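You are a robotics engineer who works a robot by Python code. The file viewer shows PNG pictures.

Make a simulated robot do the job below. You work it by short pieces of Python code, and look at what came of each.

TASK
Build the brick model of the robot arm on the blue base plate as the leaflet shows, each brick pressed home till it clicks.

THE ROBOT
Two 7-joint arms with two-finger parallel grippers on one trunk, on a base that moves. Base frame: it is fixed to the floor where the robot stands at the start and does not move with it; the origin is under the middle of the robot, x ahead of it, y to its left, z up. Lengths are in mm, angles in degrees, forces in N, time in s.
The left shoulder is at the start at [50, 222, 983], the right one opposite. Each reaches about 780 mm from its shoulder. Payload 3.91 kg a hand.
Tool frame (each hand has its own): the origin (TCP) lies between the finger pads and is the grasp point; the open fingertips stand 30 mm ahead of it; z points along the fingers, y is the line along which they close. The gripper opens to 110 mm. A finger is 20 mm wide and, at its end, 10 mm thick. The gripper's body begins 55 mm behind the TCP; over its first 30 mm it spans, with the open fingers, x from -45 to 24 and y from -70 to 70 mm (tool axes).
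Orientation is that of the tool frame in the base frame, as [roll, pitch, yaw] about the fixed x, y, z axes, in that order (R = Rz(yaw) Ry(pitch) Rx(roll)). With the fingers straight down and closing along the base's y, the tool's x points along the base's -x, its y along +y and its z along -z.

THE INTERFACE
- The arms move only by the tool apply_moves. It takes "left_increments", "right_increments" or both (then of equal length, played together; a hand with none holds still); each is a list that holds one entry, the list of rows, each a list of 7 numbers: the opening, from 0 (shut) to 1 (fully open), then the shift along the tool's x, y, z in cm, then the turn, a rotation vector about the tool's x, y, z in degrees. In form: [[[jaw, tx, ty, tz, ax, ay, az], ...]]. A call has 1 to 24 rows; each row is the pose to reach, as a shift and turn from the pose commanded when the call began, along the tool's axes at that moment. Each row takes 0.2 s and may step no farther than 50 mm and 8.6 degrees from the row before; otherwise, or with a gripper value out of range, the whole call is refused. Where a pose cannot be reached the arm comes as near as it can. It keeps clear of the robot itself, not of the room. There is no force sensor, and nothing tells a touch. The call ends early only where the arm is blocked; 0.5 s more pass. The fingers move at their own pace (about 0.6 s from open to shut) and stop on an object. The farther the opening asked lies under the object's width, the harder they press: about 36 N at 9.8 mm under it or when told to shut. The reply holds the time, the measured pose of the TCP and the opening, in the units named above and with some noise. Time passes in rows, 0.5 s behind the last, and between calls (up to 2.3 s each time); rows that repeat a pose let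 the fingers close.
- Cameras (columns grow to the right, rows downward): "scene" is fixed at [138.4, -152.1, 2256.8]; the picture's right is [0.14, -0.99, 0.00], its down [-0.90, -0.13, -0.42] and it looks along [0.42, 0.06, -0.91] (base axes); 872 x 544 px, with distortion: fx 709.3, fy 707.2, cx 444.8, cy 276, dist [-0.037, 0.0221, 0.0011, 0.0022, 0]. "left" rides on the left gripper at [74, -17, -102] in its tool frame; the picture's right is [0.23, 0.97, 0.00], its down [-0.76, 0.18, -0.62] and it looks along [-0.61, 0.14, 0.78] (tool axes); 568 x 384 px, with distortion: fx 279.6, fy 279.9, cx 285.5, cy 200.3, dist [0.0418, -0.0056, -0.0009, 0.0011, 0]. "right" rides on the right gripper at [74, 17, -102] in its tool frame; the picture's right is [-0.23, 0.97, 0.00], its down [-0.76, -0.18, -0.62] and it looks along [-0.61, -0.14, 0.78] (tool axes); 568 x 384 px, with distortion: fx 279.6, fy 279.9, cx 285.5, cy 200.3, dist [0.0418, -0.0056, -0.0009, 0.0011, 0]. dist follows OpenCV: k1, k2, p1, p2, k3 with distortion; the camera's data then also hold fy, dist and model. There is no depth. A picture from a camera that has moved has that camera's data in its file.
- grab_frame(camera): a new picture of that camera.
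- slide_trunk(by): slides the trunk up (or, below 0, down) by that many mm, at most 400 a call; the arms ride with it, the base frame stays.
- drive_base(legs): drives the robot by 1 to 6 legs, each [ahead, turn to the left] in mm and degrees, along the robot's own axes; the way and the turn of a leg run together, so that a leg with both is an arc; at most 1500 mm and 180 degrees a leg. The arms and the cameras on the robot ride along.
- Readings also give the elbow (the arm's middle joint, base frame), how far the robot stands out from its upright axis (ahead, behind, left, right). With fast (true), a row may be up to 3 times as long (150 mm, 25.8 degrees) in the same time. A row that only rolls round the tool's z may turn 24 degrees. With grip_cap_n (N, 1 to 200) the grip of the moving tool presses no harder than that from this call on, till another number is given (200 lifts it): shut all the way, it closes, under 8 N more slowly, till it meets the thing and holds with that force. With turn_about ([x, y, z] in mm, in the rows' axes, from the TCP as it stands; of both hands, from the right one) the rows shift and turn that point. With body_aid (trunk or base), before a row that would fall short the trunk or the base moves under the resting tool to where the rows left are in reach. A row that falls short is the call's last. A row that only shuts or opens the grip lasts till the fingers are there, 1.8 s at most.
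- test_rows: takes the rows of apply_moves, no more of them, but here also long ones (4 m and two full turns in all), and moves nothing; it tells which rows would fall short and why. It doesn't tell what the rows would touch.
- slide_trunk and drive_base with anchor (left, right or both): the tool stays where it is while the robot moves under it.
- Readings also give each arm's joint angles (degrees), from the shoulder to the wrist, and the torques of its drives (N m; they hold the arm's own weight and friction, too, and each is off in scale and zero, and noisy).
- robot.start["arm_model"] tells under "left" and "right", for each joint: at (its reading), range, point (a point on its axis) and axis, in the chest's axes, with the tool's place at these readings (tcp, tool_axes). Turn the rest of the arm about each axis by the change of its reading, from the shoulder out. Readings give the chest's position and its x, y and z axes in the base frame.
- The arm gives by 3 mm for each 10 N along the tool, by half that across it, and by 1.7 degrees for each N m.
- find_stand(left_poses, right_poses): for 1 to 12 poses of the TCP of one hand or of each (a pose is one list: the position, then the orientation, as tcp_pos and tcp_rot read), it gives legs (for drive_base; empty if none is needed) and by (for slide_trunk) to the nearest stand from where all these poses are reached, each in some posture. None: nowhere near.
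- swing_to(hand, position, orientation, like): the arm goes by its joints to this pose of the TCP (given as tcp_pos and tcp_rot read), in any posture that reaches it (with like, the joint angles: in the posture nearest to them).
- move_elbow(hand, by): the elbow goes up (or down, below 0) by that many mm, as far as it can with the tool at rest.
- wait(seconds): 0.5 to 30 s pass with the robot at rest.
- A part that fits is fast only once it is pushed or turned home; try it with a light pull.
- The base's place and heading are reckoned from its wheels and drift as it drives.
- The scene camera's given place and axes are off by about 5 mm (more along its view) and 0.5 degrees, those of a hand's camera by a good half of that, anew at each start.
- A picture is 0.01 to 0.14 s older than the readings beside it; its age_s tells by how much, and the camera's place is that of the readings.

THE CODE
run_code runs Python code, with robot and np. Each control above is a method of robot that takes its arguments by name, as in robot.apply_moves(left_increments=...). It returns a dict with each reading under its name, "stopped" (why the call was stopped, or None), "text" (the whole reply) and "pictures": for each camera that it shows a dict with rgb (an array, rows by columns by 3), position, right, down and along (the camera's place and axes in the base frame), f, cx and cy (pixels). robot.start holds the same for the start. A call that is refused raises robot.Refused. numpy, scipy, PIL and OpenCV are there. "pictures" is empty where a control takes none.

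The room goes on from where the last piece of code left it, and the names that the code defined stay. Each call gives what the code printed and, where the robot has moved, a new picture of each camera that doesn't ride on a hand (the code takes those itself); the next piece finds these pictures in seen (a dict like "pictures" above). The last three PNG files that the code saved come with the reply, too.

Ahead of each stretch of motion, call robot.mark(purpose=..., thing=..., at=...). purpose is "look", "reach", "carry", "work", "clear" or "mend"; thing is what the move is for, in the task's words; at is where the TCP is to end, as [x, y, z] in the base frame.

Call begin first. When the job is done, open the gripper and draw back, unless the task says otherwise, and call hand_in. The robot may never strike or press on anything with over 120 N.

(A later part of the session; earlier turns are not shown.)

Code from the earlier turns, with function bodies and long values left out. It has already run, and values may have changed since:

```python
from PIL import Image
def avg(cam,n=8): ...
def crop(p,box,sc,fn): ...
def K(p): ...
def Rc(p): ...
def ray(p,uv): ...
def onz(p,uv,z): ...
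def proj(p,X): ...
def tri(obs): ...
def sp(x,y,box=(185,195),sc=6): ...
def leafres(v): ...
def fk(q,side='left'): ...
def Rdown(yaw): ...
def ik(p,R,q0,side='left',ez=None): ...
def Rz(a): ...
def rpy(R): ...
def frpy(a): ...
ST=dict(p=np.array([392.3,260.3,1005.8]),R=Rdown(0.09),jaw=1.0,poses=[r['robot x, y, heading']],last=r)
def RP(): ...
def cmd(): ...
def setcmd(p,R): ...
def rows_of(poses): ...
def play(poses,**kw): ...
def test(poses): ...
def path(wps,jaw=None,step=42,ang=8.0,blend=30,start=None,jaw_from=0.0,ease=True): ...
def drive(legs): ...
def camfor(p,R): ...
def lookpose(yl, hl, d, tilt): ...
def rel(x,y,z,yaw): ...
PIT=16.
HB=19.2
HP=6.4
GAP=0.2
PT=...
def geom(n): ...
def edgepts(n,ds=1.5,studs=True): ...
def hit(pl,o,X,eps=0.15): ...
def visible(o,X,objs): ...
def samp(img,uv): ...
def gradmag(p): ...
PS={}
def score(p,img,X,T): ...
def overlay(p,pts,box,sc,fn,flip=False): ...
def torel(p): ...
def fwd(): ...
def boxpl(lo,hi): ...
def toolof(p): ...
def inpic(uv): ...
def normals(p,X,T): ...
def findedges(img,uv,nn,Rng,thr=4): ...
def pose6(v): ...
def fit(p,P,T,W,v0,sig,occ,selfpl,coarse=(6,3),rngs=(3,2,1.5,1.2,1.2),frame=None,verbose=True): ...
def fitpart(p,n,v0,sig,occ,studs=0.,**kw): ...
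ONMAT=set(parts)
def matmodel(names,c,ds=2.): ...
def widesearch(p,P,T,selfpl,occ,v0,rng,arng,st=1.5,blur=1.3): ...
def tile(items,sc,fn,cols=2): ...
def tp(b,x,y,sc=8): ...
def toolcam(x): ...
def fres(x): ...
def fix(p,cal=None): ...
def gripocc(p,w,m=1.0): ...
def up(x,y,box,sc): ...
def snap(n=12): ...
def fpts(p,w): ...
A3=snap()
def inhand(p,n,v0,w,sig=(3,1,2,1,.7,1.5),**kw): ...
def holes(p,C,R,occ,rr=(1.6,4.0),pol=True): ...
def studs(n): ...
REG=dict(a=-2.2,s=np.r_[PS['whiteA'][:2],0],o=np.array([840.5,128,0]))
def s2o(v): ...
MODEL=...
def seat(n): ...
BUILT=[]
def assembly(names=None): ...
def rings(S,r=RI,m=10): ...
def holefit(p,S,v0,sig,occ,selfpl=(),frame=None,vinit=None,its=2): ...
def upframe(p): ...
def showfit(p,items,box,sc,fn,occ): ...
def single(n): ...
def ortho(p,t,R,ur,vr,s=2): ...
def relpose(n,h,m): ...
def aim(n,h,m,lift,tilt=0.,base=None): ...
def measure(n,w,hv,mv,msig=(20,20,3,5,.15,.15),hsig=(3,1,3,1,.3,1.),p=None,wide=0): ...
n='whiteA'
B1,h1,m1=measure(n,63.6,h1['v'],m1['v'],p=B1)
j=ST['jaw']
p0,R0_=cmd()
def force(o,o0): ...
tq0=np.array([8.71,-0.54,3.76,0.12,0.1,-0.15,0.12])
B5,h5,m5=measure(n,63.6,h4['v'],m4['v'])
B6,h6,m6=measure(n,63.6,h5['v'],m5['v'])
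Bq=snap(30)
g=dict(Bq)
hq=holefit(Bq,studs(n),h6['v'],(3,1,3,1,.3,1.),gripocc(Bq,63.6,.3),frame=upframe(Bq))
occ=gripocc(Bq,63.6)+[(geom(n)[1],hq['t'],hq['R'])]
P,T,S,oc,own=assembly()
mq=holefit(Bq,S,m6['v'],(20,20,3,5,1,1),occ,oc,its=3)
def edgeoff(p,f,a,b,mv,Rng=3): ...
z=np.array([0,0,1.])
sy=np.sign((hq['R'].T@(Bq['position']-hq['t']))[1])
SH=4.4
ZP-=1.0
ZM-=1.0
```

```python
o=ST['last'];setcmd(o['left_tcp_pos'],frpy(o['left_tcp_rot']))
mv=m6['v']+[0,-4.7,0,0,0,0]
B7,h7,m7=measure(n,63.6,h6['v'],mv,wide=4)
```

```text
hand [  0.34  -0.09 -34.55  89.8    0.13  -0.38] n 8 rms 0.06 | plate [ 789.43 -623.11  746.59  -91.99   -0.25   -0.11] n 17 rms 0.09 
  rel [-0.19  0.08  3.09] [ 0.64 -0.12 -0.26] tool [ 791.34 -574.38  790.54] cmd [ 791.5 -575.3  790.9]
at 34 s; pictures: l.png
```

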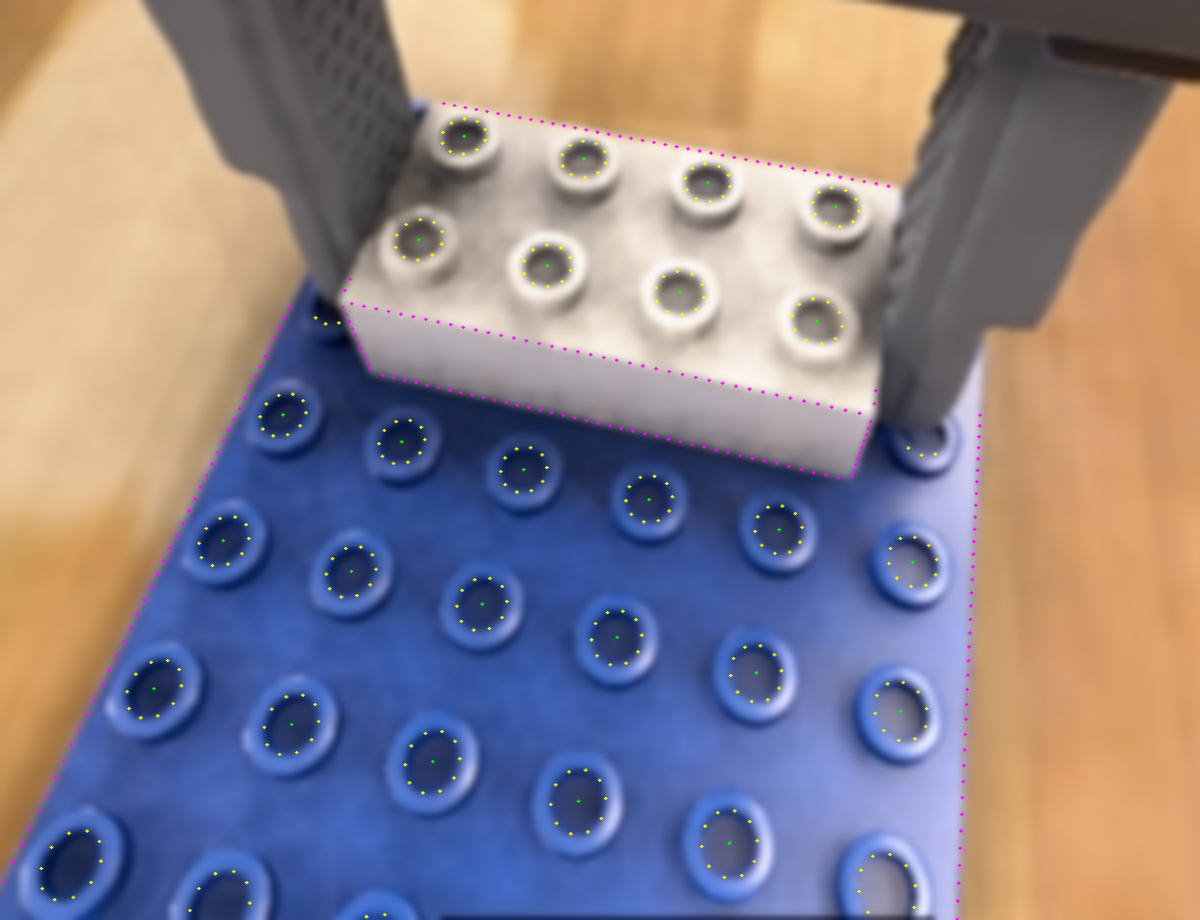

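```python
p0,R0_=cmd();jo=70/110;jc=50/110
robot.mark(purpose='mend',thing='white 2x4 brick',at=(p0+[0,0,3]).round().tolist())
play([(p0,R0_,jo),(p0+[0,0,6],R0_,jo),(p0+[0,0,6],R0_,jo),(p0+[0,0,6],R0_,jc)])
B8,h8,m8=measure(n,63.6,h7['v']-[0,0,6,0,0,0],m7['v'],wide=2)
tq0=np.array(ST['last']['left_joint torques'])
```

```text
t 35.5 tcp [792.9, -573.7, 793.1] err [ 1.4  1.6 -3.8] rot err [ 0.41  0.39 -0.3 ] w 62.8 q [82.7, 69.5, -120.7, 80.9, -85.8, 52.6, 5.3] stopped None
hand [  1.58  -0.05 -36.57  89.66  -0.12  -0.72] n 8 rms 0.07 | plate [ 791.02 -623.37  747.75  -92.15   -0.15   -0.04] n 16 rms 0.06 
  rel [-0.23  0.12  3.03] [ 0.54  0.17 -0.23] tool [ 793.29 -573.77  793.73] cmd [ 791.49 -575.31  796.9 ]
at 36 s; pictures: scene, l.png
```

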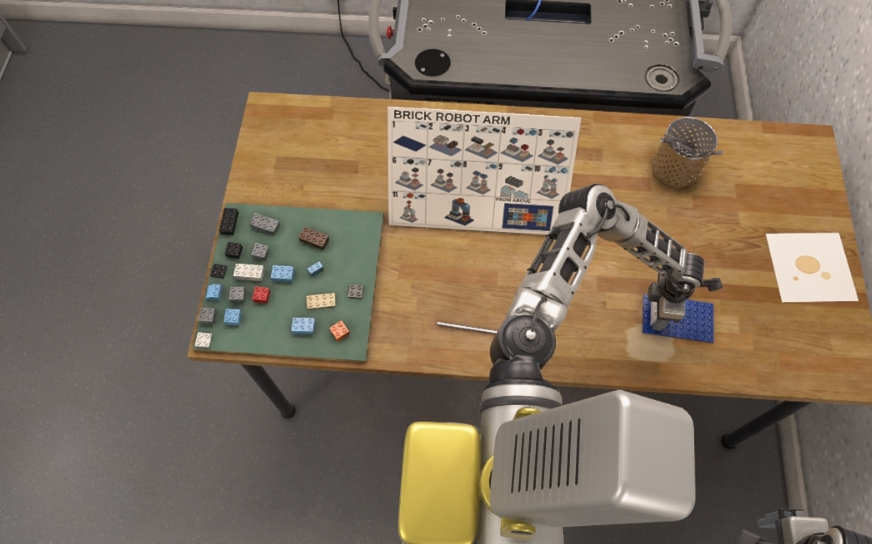

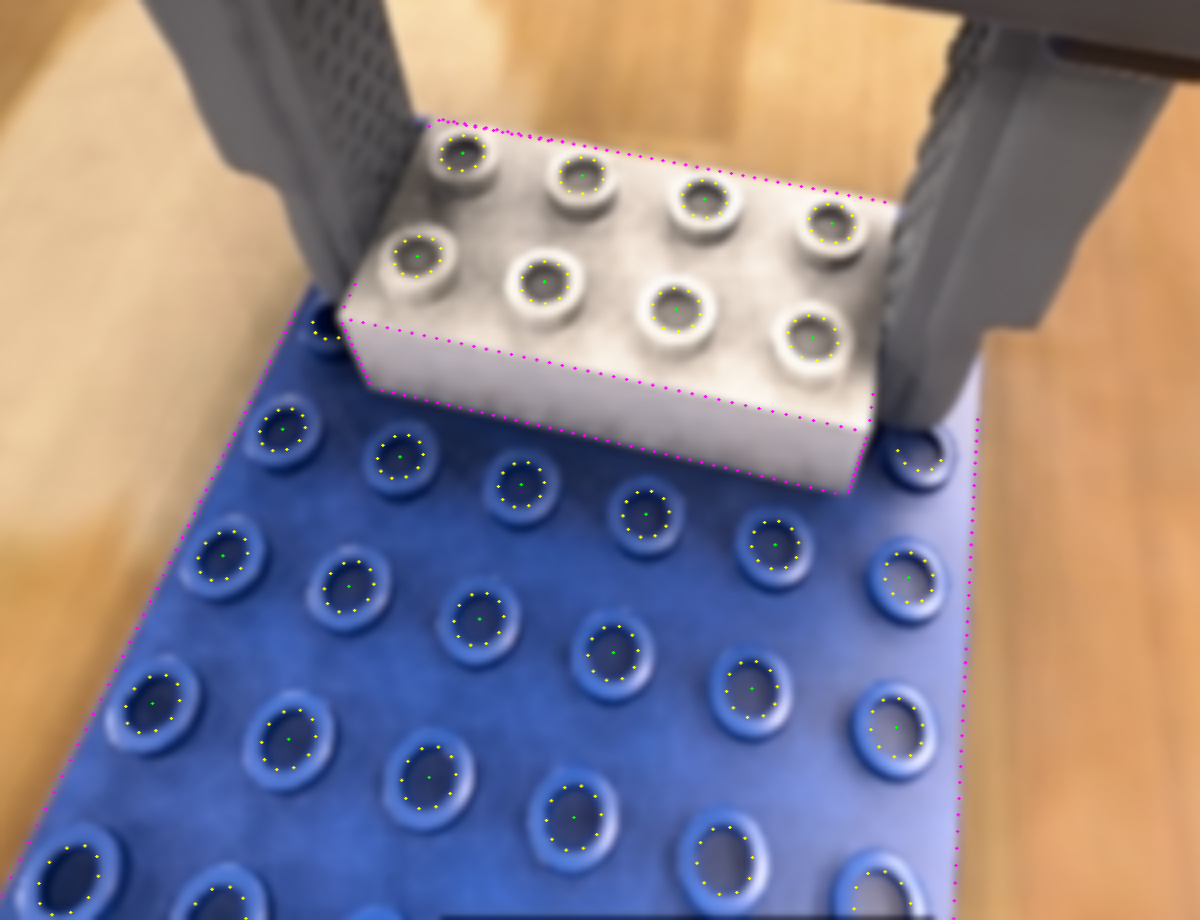

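```python
setcmd([793.1,-573.7,793.4],frpy(ST['last']['left_tcp_rot']));p0,R0_=cmd();j=ST['jaw']
robot.mark(purpose='work',thing='white 2x4 brick',at=(p0-[0,0,3]).round().tolist())
play([(p0-[0,0,z],R0_,j) for z in(4,9,14,19,19)])
B9,h9,m9=measure(n,63.6,h8['v'],m8['v'],wide=2)
print(ST['last']['left_joint torques'],force(ST['last'],tq0))
```

```text
t 36.6 tcp [795.0, -573.5, 789.4] err [ 1.9  0.2 15. ] rot err [-0.11 -0.4   0.2 ] w 62.7 q [81.5, 68.5, -120.3, 79.4, -85.3, 52.0, 5.0] stopped None
hand [  1.64  -0.03 -36.55  89.61  -0.25  -0.79] n 8 rms 0.07 | plate [ 792.31 -625.    746.7   -92.06   -0.2    -0.1 ] n 16 rms 0.09 
  rel [-0.12  0.13  0.9 ] [ 0.94 -0.2  -0.18] tool [ 794.31 -575.25  790.47] cmd [ 793.16 -573.6   774.4 ]
[0.5, -2.36, -1.35, 0.43, -0.26, -1.88, 0.19] [  6.94  -0.79 -35.59]
at 37 s; pictures: scene, l.png
```

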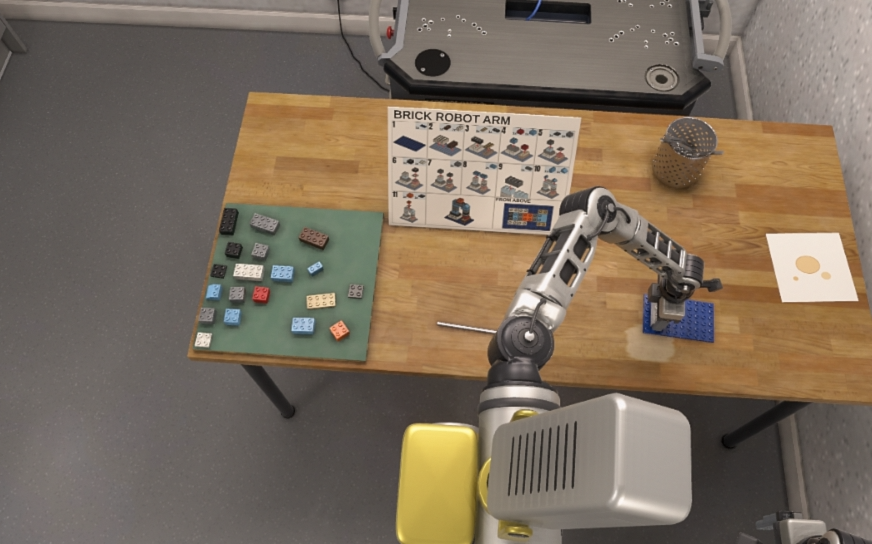

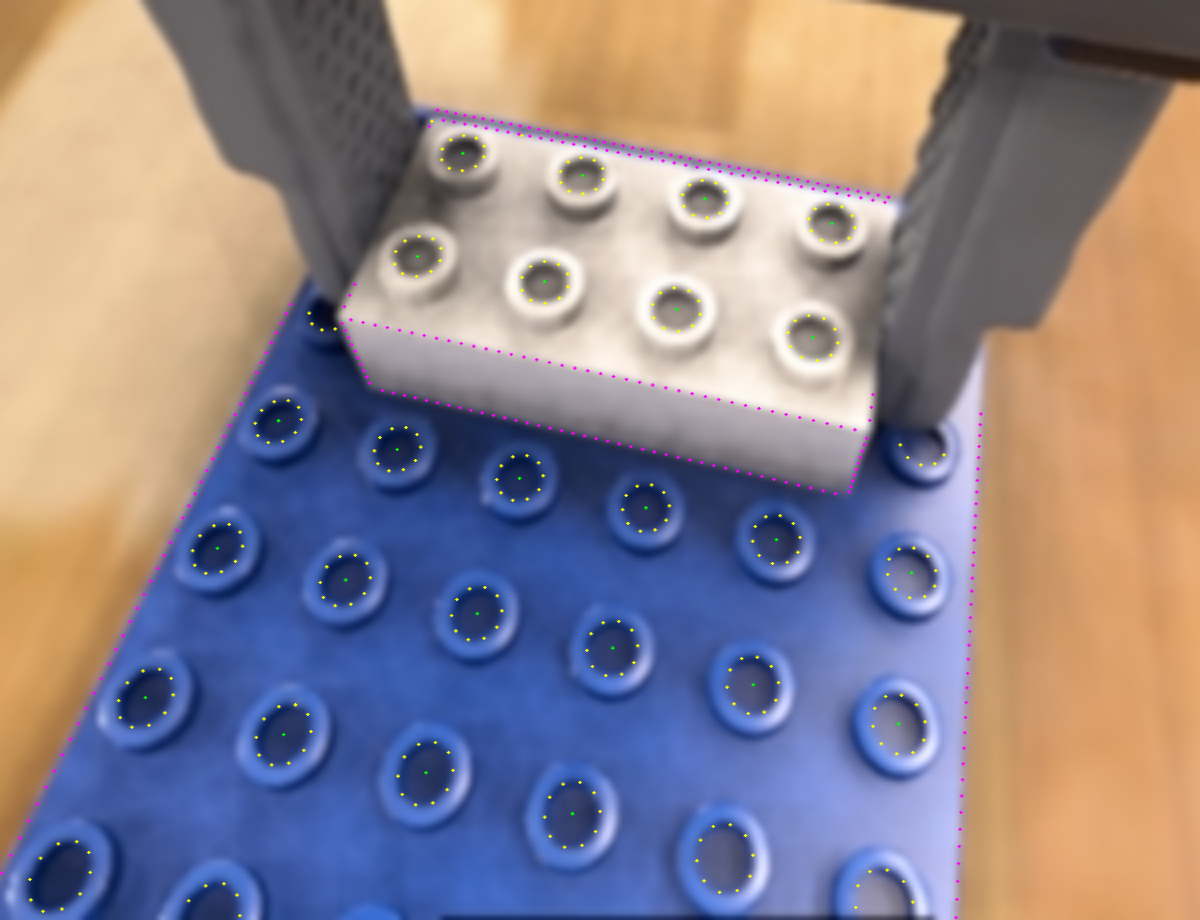

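```python
TIP=33.05
p0,R0_=cmd();p0[2]=790.0
robot.mark(purpose='mend',thing='white 2x4 brick',at=(p0+[0,0,3]).round().tolist())
play([(p0-[0,0,6],R0_,jc),(p0,R0_,jc),(p0,R0_,jo),(p0+[0,0,4],R0_,jo),(p0+[0,0,4],R0_,jo),(p0+[0,0,4],R0_,jc)])
B10,h10,m10=measure(n,63.6,h9['v']-[0,0,3.5,0,0,0],m9['v'],wide=3)
```

```text
t 38.5 tcp [793.3, -573.0, 792.7] err [ 0.14  0.6  -1.3 ] rot err [-0.1   0.    0.29] w 62.4 q [82.2, 69.8, -120.0, 81.3, -86.2, 52.7, 5.8] stopped None
hand [  1.77   0.12 -38.71  89.87  -0.29  -1.12] n 8 rms 0.06 | plate [ 790.43 -622.72  746.95  -91.72   -0.2    -0.06] n 16 rms 0.07 
  rel [-0.01  0.15  1.08] [ 0.91 -0.26 -0.17] tool [ 792.26 -572.95  793.08] cmd [ 793.15 -573.62  794.  ]
at 39 s; pictures: scene, l.png
```

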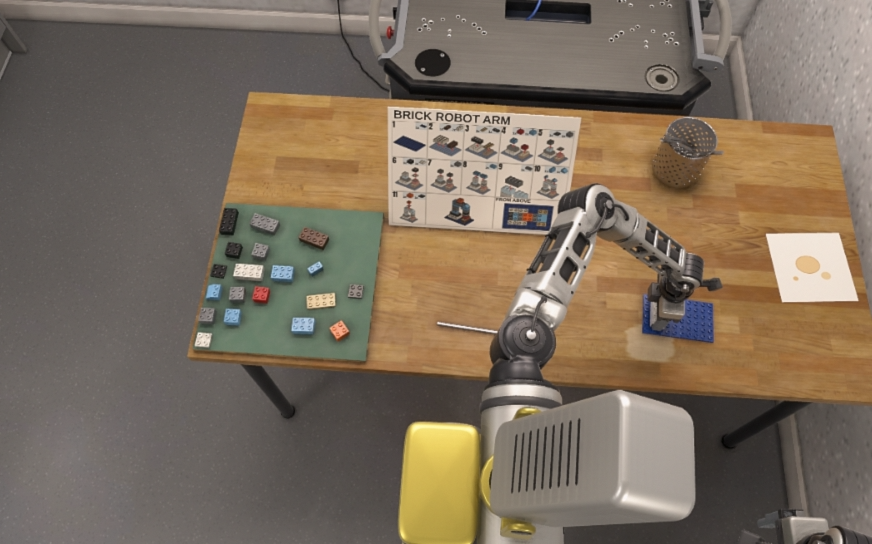

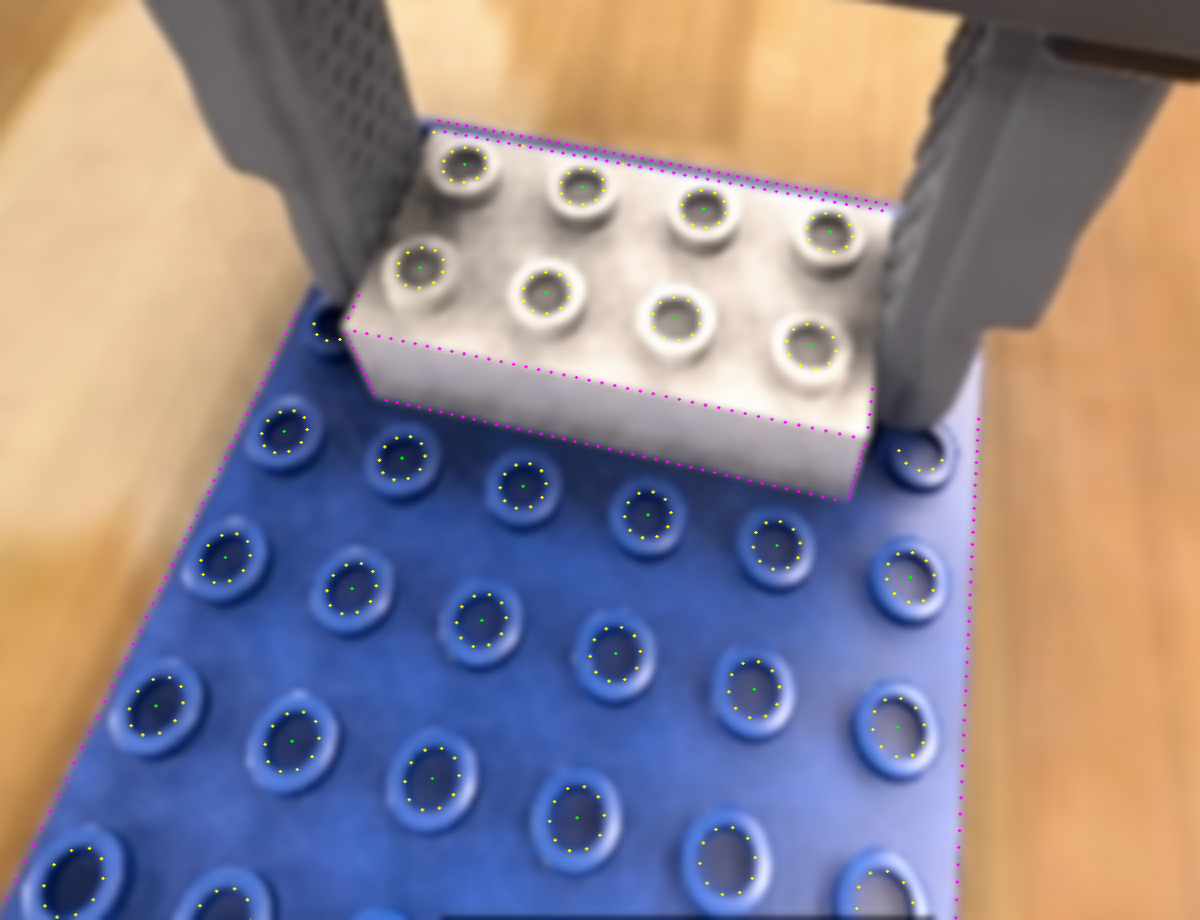

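```python
p0,R0_=cmd()
robot.mark(purpose='work',thing='white 2x4 brick',at=(p0-[0,0,2]).round().tolist())
play([(p0-[0,0,z],R0_,jc) for z in(5,11,17,17)])
B11,h11,m11=measure(n,63.6,h10['v'],m10['v'],wide=2)
print(ST['last']['left_joint torques'],force(ST['last'],tq0))
```

```text
t 39.4 tcp [792.9, -573.5, 792.2] err [-0.25  0.12 15.2 ] rot err [-0.1   0.1   0.59] w 62.4 q [81.1, 68.9, -119.5, 79.6, -85.1, 52.4, 4.7] stopped None
hand [  1.62  -0.05 -38.51  89.81  -0.13  -0.52] n 8 rms 0.08 | plate [ 791.16 -622.53  747.12  -91.75   -0.14   -0.13] n 16 rms 0.10 
  rel [-0.03  0.07  0.15] [ 0.3   0.04 -0.13] tool [ 793.05 -572.93  792.07] cmd [ 793.19 -573.55  777.  ]
[0.94, -2.31, -0.02, -0.17, -0.39, -2.16, 0.03] [  8.74   0.02 -34.99]
at 39 s; pictures: scene, l.png
```

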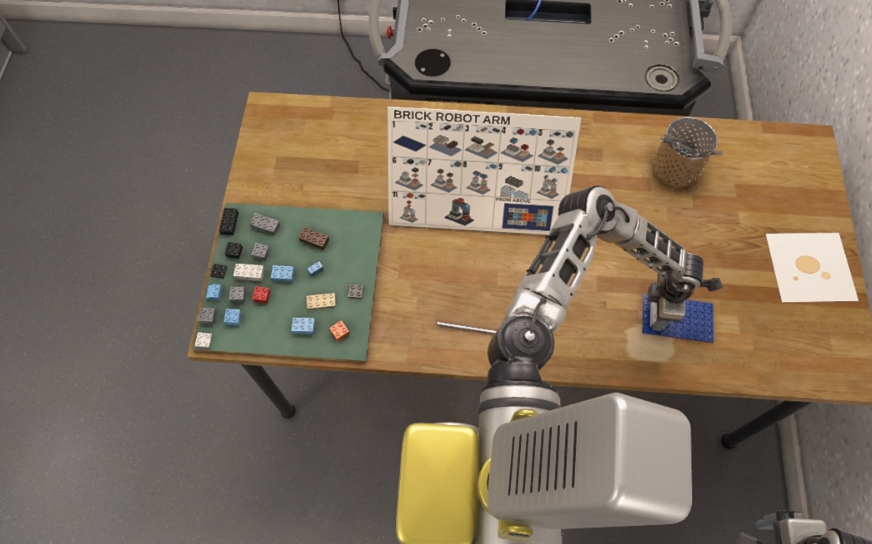

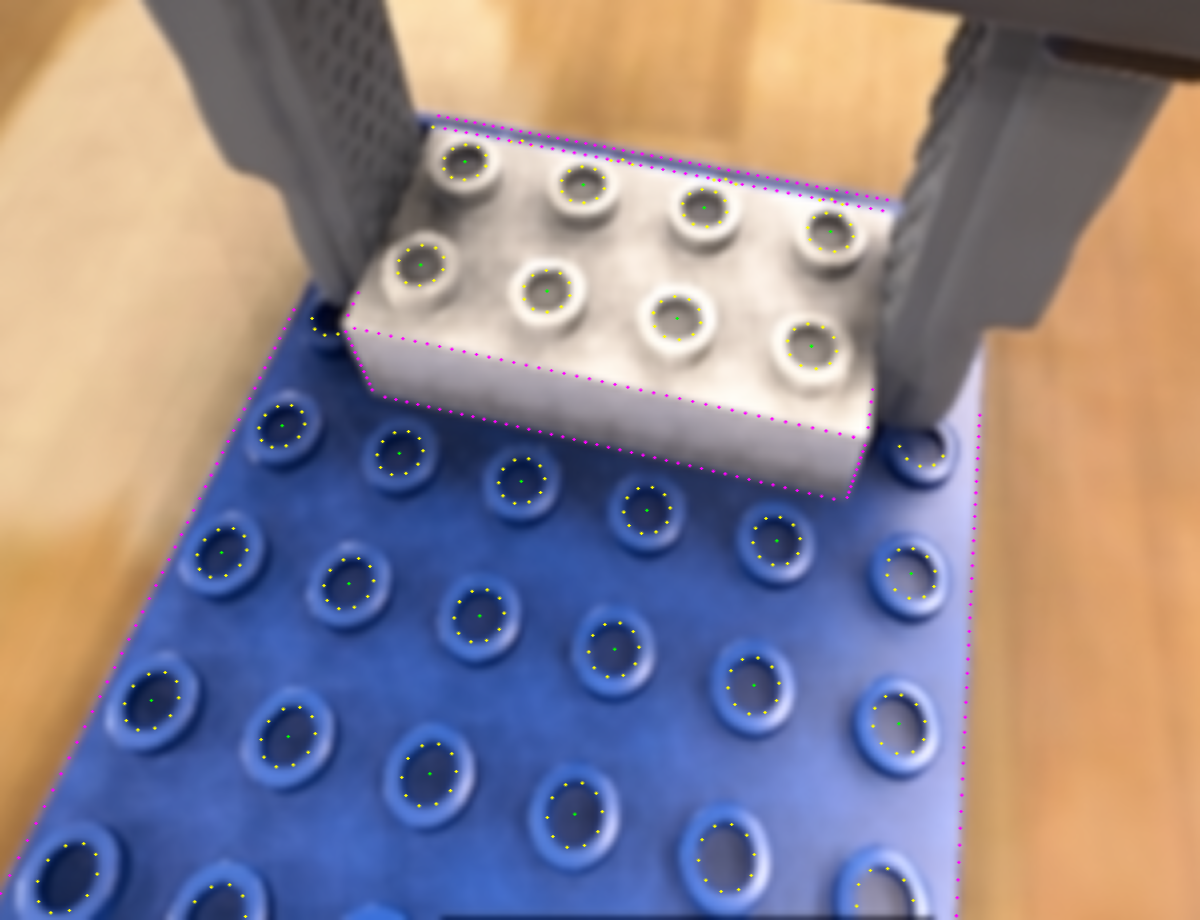

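```python
pz=p0.copy();pz[2]=793.0
play([(pz-[0,0,7],R0_,jc),(pz,R0_,jc),(pz+[0,0,3],R0_,jc)])
B12,h12,m12=measure(n,63.6,h11['v'],m11['v'],wide=2,msig=(20,20,5,5,1,1))
```

```text
t 40.5 tcp [793.6, -573.3, 796.0] err [0.45 0.32 0.  ] rot err [-0.1   0.    0.29] w 62.4 q [82.1, 70.1, -119.2, 81.4, -86.4, 53.3, 5.7] stopped None
hand [  1.55  -0.06 -38.56  89.79  -0.06  -0.54] n 8 rms 0.07 | plate [ 790.68 -623.38  751.09  -91.88   -0.43   -0.46] n 16 rms 0.09 
  rel [-0.09  0.09  0.35] [ 0.48  0.37 -0.19] tool [ 792.84 -573.71  796.01] cmd [ 793.13 -573.64  796.  ]
at 41 s; pictures: scene, l.png
```

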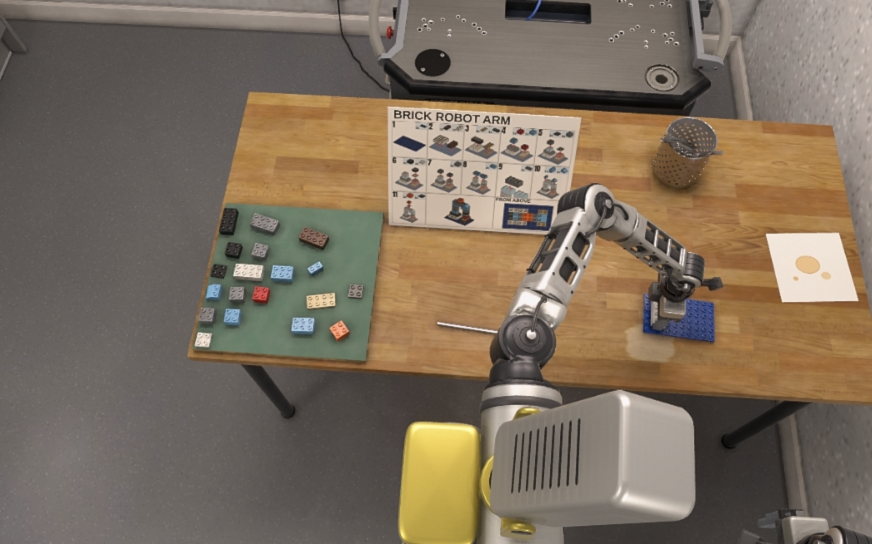

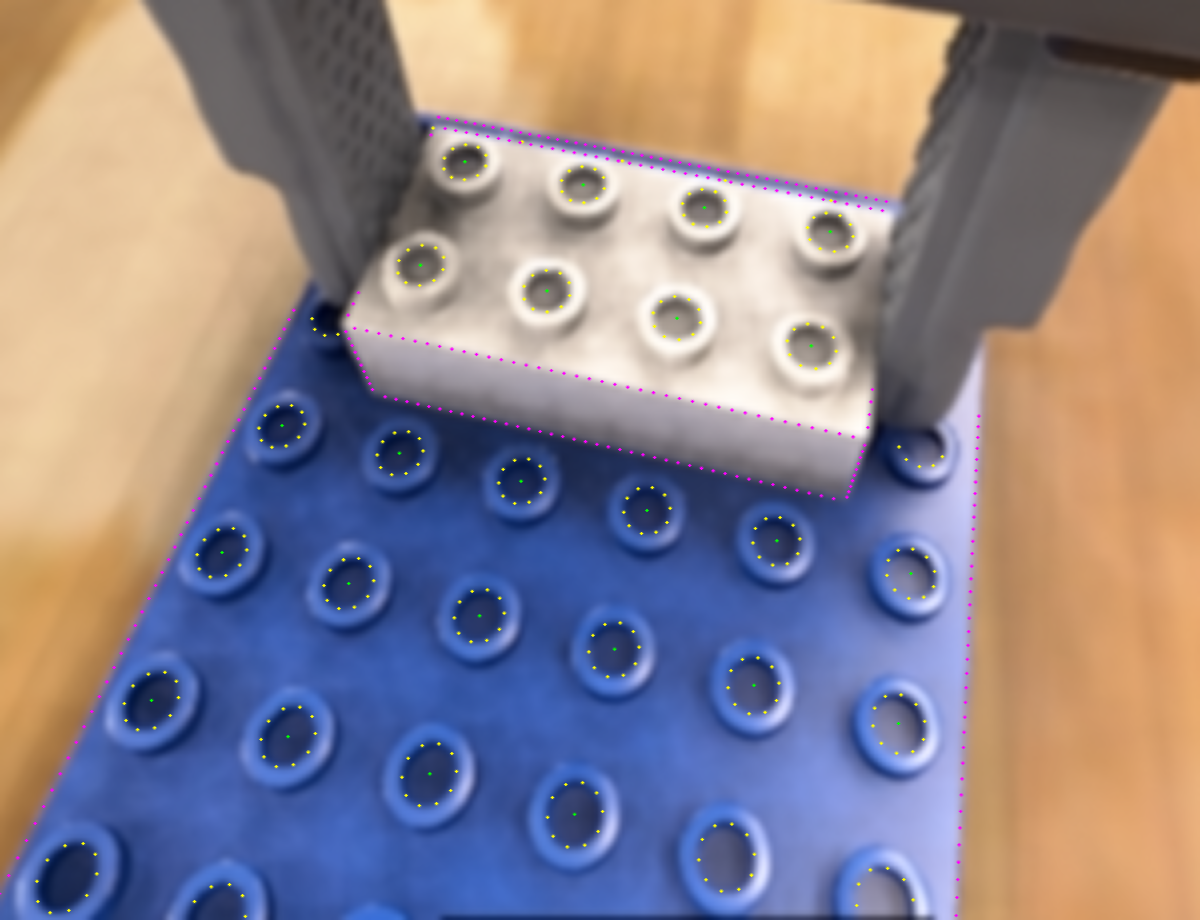

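```python
def width(n): return (PT[n][0] if MODEL[n][3]==90 else PT[n][1])*PIT-2*GAP
def wrap(a): return (a+180)%360-180
def pickyaw(n,yaw,near):
    s=360 if n=='slope' else (90 if PT[n][0]==PT[n][1] else 180)
    a=yaw-MODEL[n][3]-180
    return a+s*np.round((near-a)/s)
def modeltop():
    return ZP+SH+max([HP]+[seat(k)[0][2]+PT[k][2] for k in BUILT])
PLO=m11['v'].copy()
def plan_fetch(n,near=80,fo=None,z=858):
    v=s2o(PS[n]);tgt=np.array([v[0],v[1],z]);rl=torel(tgt)
    if fo is None: fo=float(np.interp(rl[1],[330,420,520,560],[280,230,150,130]))
    d=rl[0]-fo;return tgt,d,tgt-d*fwd(),pickyaw(n,v[2],near)
NAMES=dict(whiteA='white 2x4 brick',whiteB='second white 2x4 brick',brown24='brown 2x4 brick',tanP='tan 2x4 plate',black24='black 2x4 brick',red='red 2x2 brick',blue22='blue 2x2 brick',dgreyP='black 2x2 plate',greyA='grey 2x2 brick',whiteP='white 2x2 plate',black22='black 2x2 brick',greyB='second grey 2x2 brick',greyC='third grey 2x2 brick',blue23B='blue 2x3 brick',blue23A='second blue 2x3 brick',grey24='grey 2x4 brick',blue12='blue 1x2 brick',slope='blue slope brick',blackP='second black 2x2 plate',orange='orange 2x2 brick')
def yawpath(p_from,psi0,wps,**kw):
    """waypoints (p,psi); long turns are split so that they go the stated way round"""
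    out=[];pp,a0=np.array(p_from,float),psi0
    for p,a in wps:
        k=int(abs(a-a0)//100)+1
        for i in range(1,k+1): out.append((pp+(np.array(p)-pp)*i/k,Rdown(a0+(a-a0)*i/k)))
        pp,a0=np.array(p,float),a
    return path(out,**kw)
def psi_now():
    R=cmd()[1];a=np.degrees(np.arctan2(-R[1,0],-R[0,0]));return (a+70)%360-70
def leave_and_fetch(done,zrest,n,near=80,gap=12,fo=None,turn=0):
    p,R=cmd();p=p.copy();p[2]=zrest;jo=(width(done)+12)/110
    if done not in BUILT: BUILT.append(done)
    ONMAT.discard(done)
    tgt,d,pre,psi=plan_fetch(n,near,fo);psi-=turn
    zc=max(modeltop()+TIP+15,p[2]+28)
    first=[(p,R,ST['jaw']),(p,R,jo)]
    a0=psi_now();up_=np.array([p[0],p[1],zc+12])
    wps=[(up_,a0)]
    if zc>pre[2]:
        dirn=(pre-up_)*[1,1,0];L=np.linalg.norm(dirn);f=min(.85,(np.linalg.norm(seat(done)[0][:2]-[-64,0])+60)/L)
        wps.append((up_+dirn*f,a0+(psi-a0)*f))
    wps.append((pre,psi))
    j0=ST['jaw'];ST['jaw']=jo
    ps=yawpath(p,a0,wps,jaw=(width(n)+gap)/110,start=(p,R),jaw_from=.3,blend=20);ST['jaw']=j0
    print('fetch',n,'drive',round(d),'rel',torel(pre),'psi',round(psi,1),'rows',len(ps))
    chk=ps[1::2][-21:]+[ps[-1],(np.r_[pre[:2],ZM+34],Rdown(psi),.5)]
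    t=robot.test_rows(left_increments=[rows_of(chk)])
    if 'every row' not in t['text']: print(t['text']);raise RuntimeError('reach')
    robot.mark(purpose='clear',thing=NAMES[done],at=up_.round().tolist())
    play(first+ps[:1]) if False else None
    play(first)
    robot.mark(purpose='reach',thing=NAMES[n],at=[round(tgt[0]),round(tgt[1]),round(ZM+38)])
    play(ps);drive([[d,turn]])
def locate(n,wide=25,p=None):
    p=snap() if p is None else p;w=ST['jaw']*110;occ=gripocc(p,w)
    c=PS[n][:2];names=[k for k in ONMAT if np.linalg.norm(PS[k][:2]-c)<170]
    P,T,oc=matmodel(names,c);q=s2o([c[0],c[1],0])
    v=widesearch(p,P,T,oc,occ,[q[0],q[1],ZM,q[2],0,0],wide,3)
    oth=[(pl,v[:3]+Rz(v[3])@t,Rz(v[3])@R) for k,(pl,t,R) in zip(names,oc) if k!=n]
    fe=fitpart(p,n,[v[0],v[1],ZM,PS[n][2]+v[3],0,0],[50,50,.5,10,.01,.01],occ+oth,coarse=(4,5))
    f=holefit(p,studs(n),fe['v'],[20,20,1.5,10,.05,.05],occ+oth)
    print('shift',v[:2]-q[:2],'turn',v[3]-q[2],'| edges',fe['v'][:4],'rms %.2f'%fe['rms'],'n',fe['n'])
    if f is None: f=dict(fe);f['uv']=np.zeros((0,2));print('no holes')
    else: print('holes',f['v'][:4],'n',f['n'],'rms %.2f'%f['rms'],'sd',f['sd'][:4])
    print('tool',p['tool'][0],'cmd',cmd()[0])
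    REG.update(a=v[3],s=np.r_[c,0],o=np.r_[f['v'][:2],0])
    showfit(p,[(*single(n),f)],(100,0,500,230),3,'l.png',occ)
    return p,f,fe
leave_and_fetch('whiteA',792.5,'whiteB',near=0)
pc,fc,fe=locate('whiteB')
t,R=A3['tool']
for uv in[(1290,512),(1360,525),(1395,500),(1430,428),(1480,428),(1550,330)]:
    d=R.T@ray(A3,up(*uv,(150,0,538,250),4))[0];o_=R.T@(A3['position']-t);print(uv,o_+d*(10-o_[0])/d[0]+[0,41,0])
```

```text
fetch whiteB drive -701 rel [154.23 514.71 858.  ] psi 0.9 rows 13
t 41.2 tcp [794.1, -574.0, 792.4] err [ 0.97 -0.36 -0.1 ] rot err [-0.1   0.    0.29] w 75.3 q [81.5, 69.6, -119.2, 80.8, -86.2, 52.7, 5.5] stopped None
t 44.3 tcp [821.9, -329.2, 858.0] err [-2.94  0.36  0.  ] rot err [ 0.   -0.1  -0.04] w 75.3 q [84.8, 122.8, -116.3, 117.8, -102.9, 61.6, -94.6] stopped None
t 48.1 base [261.4, 483.6, -86.6] tcp [785.4, 362.2, 857.6] stopped None
shift [ 2.  -8.5] turn 1.0 | edges [788.91 362.33 759.58 -88.21] rms 0.25 n 266
holes [788.79 362.38 759.82 -88.29] n 8 rms 0.09 sd [0.18 0.08 0.42 0.14]
tool [785.6  360.86 858.19] cmd [784.35 360.18 858.  ]
(1290, 512) [10.    0.03 28.94]
(1360, 525) [10.   -8.2  28.25]
(1395, 500) [ 10.   -10.12  19.9 ]
(1430, 428) [10.   -9.06  2.51]
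(1480, 428) [ 10.   -13.36   0.51]
(1550, 330) [ 10.   -13.34 -18.16]
at 48 s; pictures: scene, l.png
```

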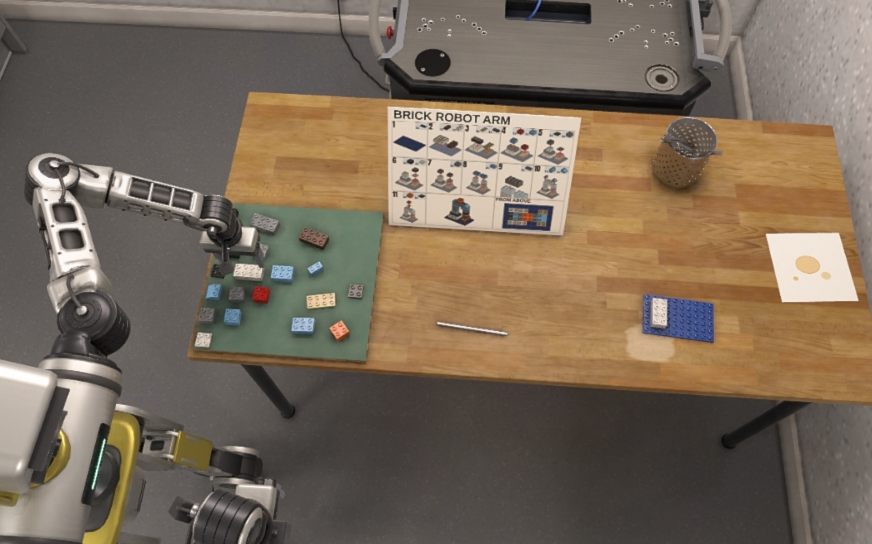

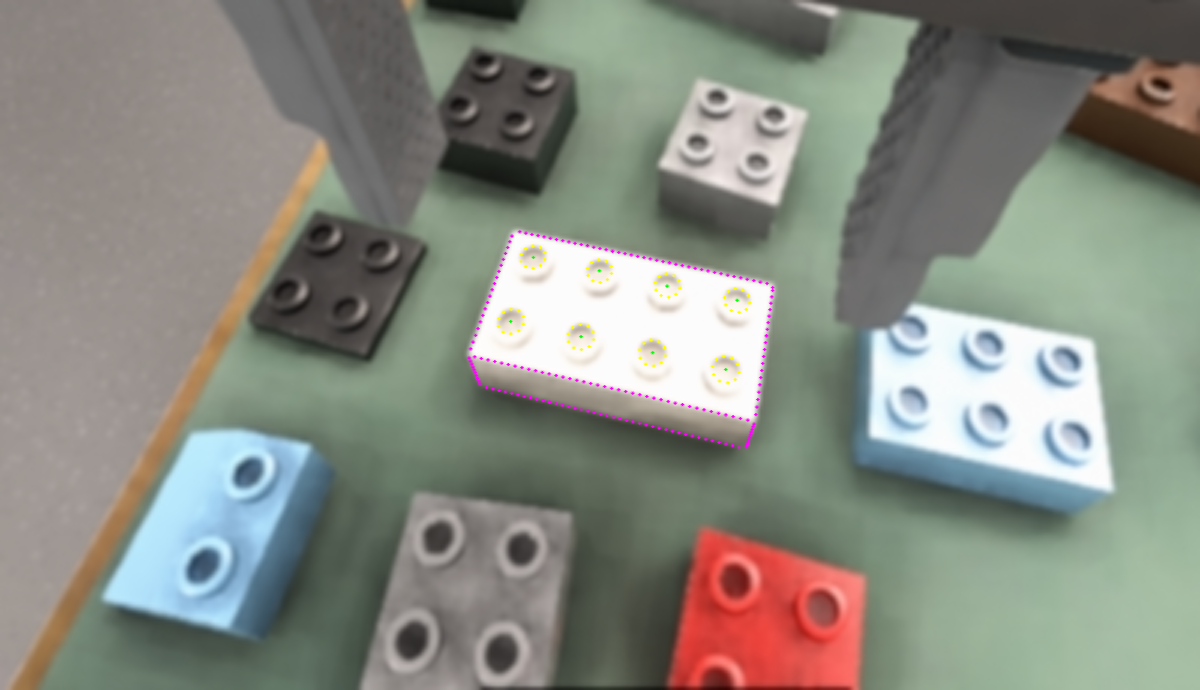

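```python
def grasp_pose(n,f,p,hz,xoff=0.):
    t,R=p['tool'];pc_,Rc_=cmd()
    psi_m=np.degrees(np.arctan2(-R[1,0],-R[0,0]));psi=pickyaw(n,f['v'][3],psi_m)
    want=f['t']+[0,0,-hz]-Rdown(psi)[:,0]*xoff
    return pc_+(want-t),Rdown(psi_now()+psi-psi_m)
def grasp(n,f,p,hz,xoff=0.,close=True,sq=13):
    g,Rg=grasp_pose(n,f,p,hz,xoff);j=ST['jaw'];zc=f['t'][2]+HB+SH+TIP+12
    robot.mark(purpose='reach',thing=NAMES[n],at=g.round().tolist())
    wps=[(np.r_[g[:2],zc],Rg)] if cmd()[0][2]>zc+5 else []
    ps=path(wps+[(g,Rg)],step=22,blend=8)
    play(ps+([(g,Rg,j),(g,Rg,max(0,width(n)-sq)/110)] if close else []))
    return check_hand(n,[xoff,0,hz,MODEL[n][3],0,0],width(n) if close else j*110)
def check_hand(n,v0,w):
    p=snap();occ=gripocc(p,w,.3)
    fe=fitpart(p,n,v0,[3,2,1,3,.3,.5],occ,frame=upframe(p),coarse=(3,1))
    h=holefit(p,studs(n),v0,[3,2,2,3,.3,.5],occ,frame=upframe(p),vinit=fe['v'])
    print('in hand: edges',fe['v'],'holes',h['v'],'n',h['n'],'rms %.2f'%h['rms'],'part z %.1f'%h['t'][2])
    showfit(p,[(*single(n),h)],(150,0,450,230),3,'h.png',occ)
    return p,h
def carry(n,h,fo=400,turn=0):
    ts,Rs=seat(n);tg=Rz(PLO[3])@(ts-[h['v'][0],0,0])+[PLO[0],PLO[1],ZP]
    zseat=tg[2]-h['v'][2];tg[2]=max(modeltop()-h['v'][2]+18,zseat+35)
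    d=torel(tg)[0]-fo;pre=tg-d*fwd();psi=(PLO[3]+180)-turn
    p,R=cmd();a0=psi_now();zl=ZM+HB+SH-h['v'][2]+25
    mid=np.array([p[0],p[1],zl])
    ps=yawpath(p,a0,[(mid,a0),(np.r_[pre[:2],max(pre[2],zl)],psi)],blend=20)
    chk=ps[1::2][-21:]+[ps[-1],(np.r_[pre[:2],zseat-15],Rdown(psi),.5)]
    t=robot.test_rows(left_increments=[rows_of(chk)])
    print('carry',n,'drive',round(d),'rel',torel(pre),'rows',len(ps))
    if 'every row' not in t['text']: print(t['text']);raise RuntimeError('reach')
    robot.mark(purpose='carry',thing=NAMES[n],at=[round(tg[0]),round(tg[1]),round(zseat)])
    play(ps);drive([[d,turn]])
n='whiteB'
pg,hg=grasp(n,fc,pc,-40)
```

```text
t 49.8 tcp [789.3, 364.6, 798.5] err [ 1.75  2.9  -1.13] rot err [ 0.1  -0.1   0.29] w 62.6 q [86.5, 115.3, -129.3, 110.2, -105.9, 50.0, -91.5] stopped None
in hand: edges [  0.71  -0.14 -39.45  89.98   0.24   0.13] holes [  0.64  -0.16 -40.06  89.83  -0.04   0.06] n 8 rms 0.04 part z 759.3
at 50 s; pictures: scene, h.png
```

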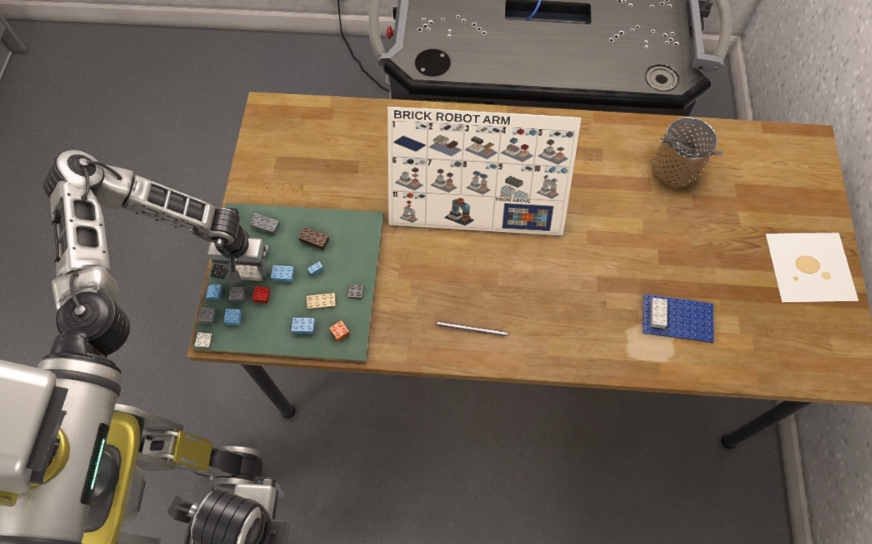

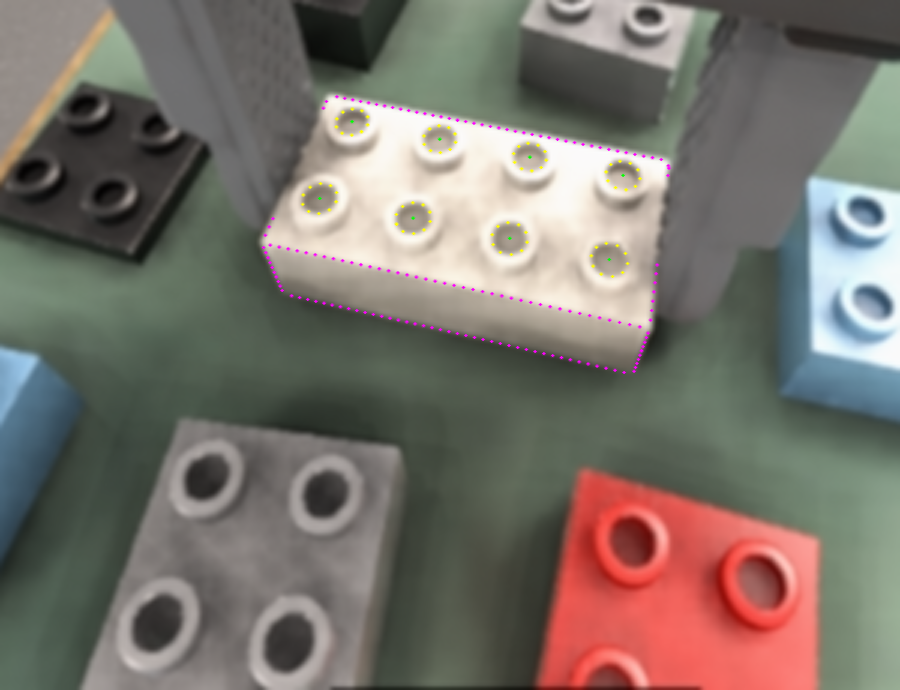

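```python
carry(n,hg)
p1,h1,m1=measure(n,width(n),hg['v'],PLO,wide=20)
```

```text
carry whiteB drive 719 rel [400.   464.71 834.56] rows 13
t 52.9 tcp [750.3, 113.7, 845.5] err [ 1.28  1.64 -1.66] rot err [-0.41 -0.19 -0.05] w 62.6 q [89.4, 73.5, -118.7, 87.5, -89.0, 60.4, 8.4] stopped None
t 56.9 base [309.1, -244.9, -85.7] tcp [799.4, -609.7, 845.3] stopped None
hand [  0.72  -0.13 -39.9   89.8   -0.05  -0.01] n 8 rms 0.08 | plate [ 794.92 -627.57  746.54  -91.65   -0.03   -0.09] n 21 rms 0.06 
  rel [-2.33  4.85 52.84] [ 0.17 -0.28  0.23] tool [ 800.39 -608.34  845.64] cmd [ 802.5  -608.93  847.16]
at 57 s; pictures: scene, l.png
```

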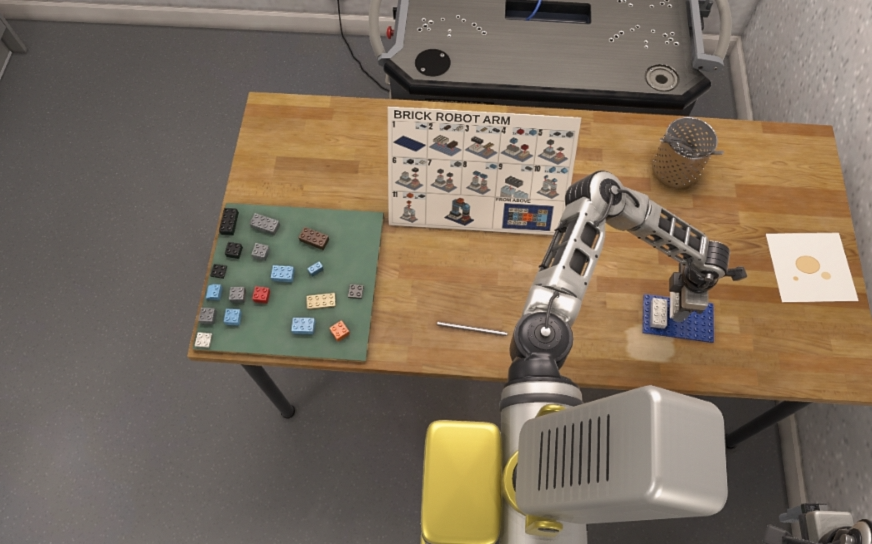

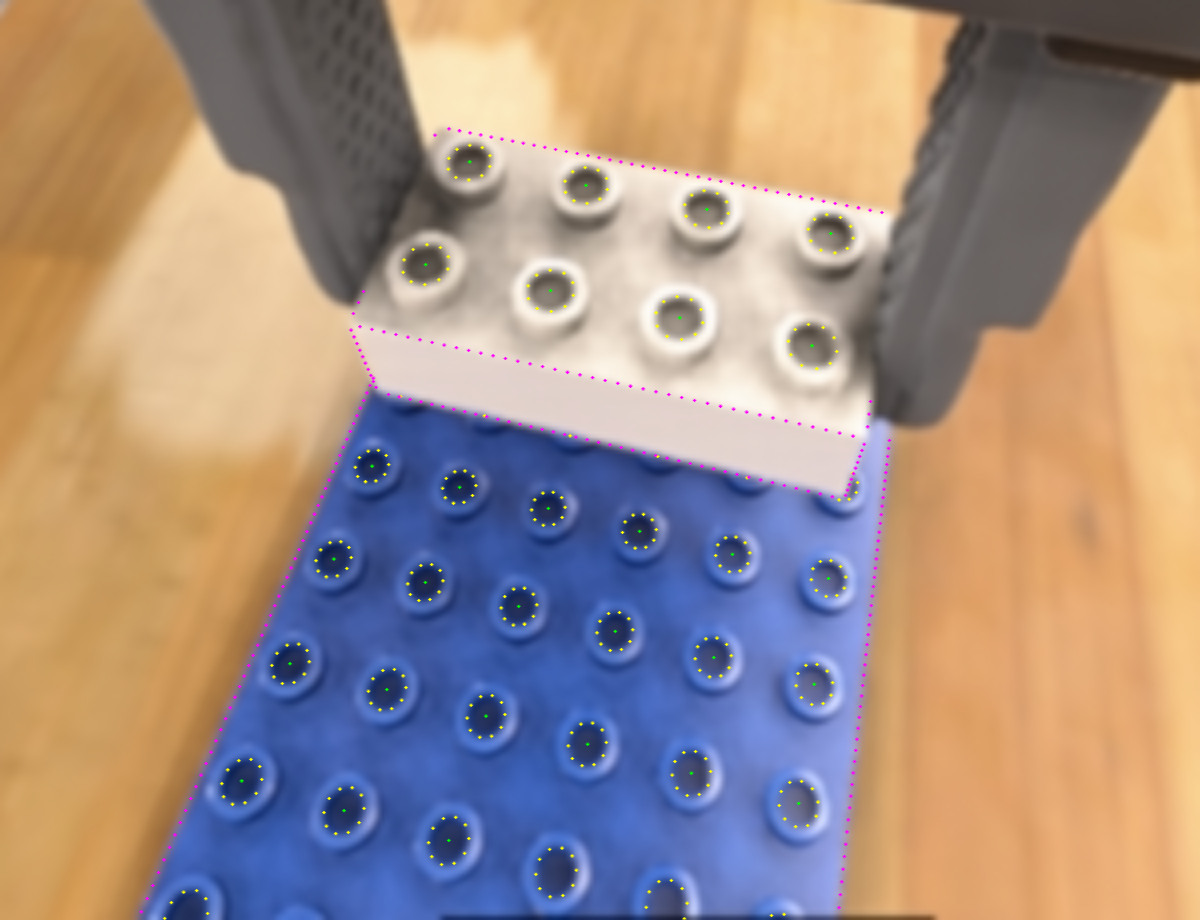

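```python
a=ortho(B1,np.array([789.42,-619.19,746.5]),Rz(-92.23),(-140,100),(-140,140),2.5);b=ortho(p1,m1['t'],m1['R'],(-140,100),(-140,140),2.5)
Image.fromarray(np.clip(np.hstack([a,b]),0,255).astype(np.uint8)).save('o.png')
```

```text
at 57 s; pictures: o.png
```

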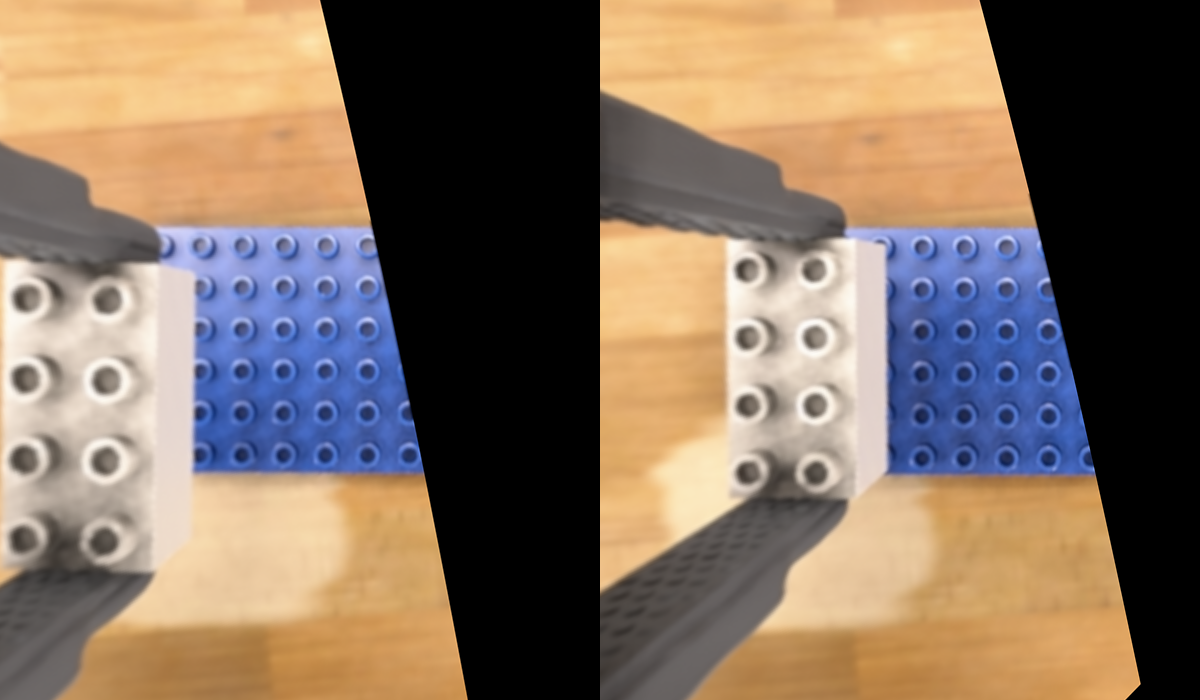

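```python
def hover(n,h,m,lift=8.,du=0.,via=22):
    pa,Ra=aim(n,h,m,lift);pa=pa+Rz(m['v'][3])[:,0]*du
    robot.mark(purpose='carry',thing=NAMES[n],at=(pa-[0,0,lift]).round().tolist())
    wps=[(pa+[0,0,via],Ra)] if cmd()[0][2]>pa[2]+via+4 else []
    play(path(wps+[(pa,Ra)],step=22,blend=6))
    return measure(n,width(n),h['v'],m['v'])
def touch(n,h,m,lift=2.5,du=0.):
    pa,Ra=aim(n,h,m,6.5,tilt=.5);pb,_=aim(n,h,m,lift,tilt=.5);j=ST['jaw'];e=Rz(m['v'][3])[:,0]*du
    robot.mark(purpose='work',thing=NAMES[n],at=pb.round().tolist())
    play([(pa+e,Ra,j),((pa+pb)/2+e,Ra,j),(pb+e,Ra,j)])
    return measure(n,width(n),h['v'],m['v'])
p2,h2,m2=hover(n,h1,m1,du=2.5,via=24)
tq0=np.array(ST['last']['left_joint torques']);print(tq0)
```

```text
t 58.2 tcp [796.0, -613.9, 800.0] err [-1.51 -0.27 -2.32] rot err [-0.1  -0.1  -0.12] w 62.6 q [82.6, 68.3, -119.2, 82.0, -87.6, 53.7, 8.2] stopped None
hand [  0.68  -0.11 -39.98  89.77  -0.05  -0.07] n 8 rms 0.07 | plate [ 794.54 -626.91  746.15  -91.65   -0.14    0.  ] n 22 rms 0.10 
  rel [ 3.1  -0.09  8.61] [ 0.24 -0.24  0.24] tool [ 794.96 -613.21  801.15] cmd [ 797.51 -613.83  802.32]
[10.24  0.91  4.62  0.08 -0.13 -0.06  0.13]
at 58 s; pictures: scene, l.png
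```

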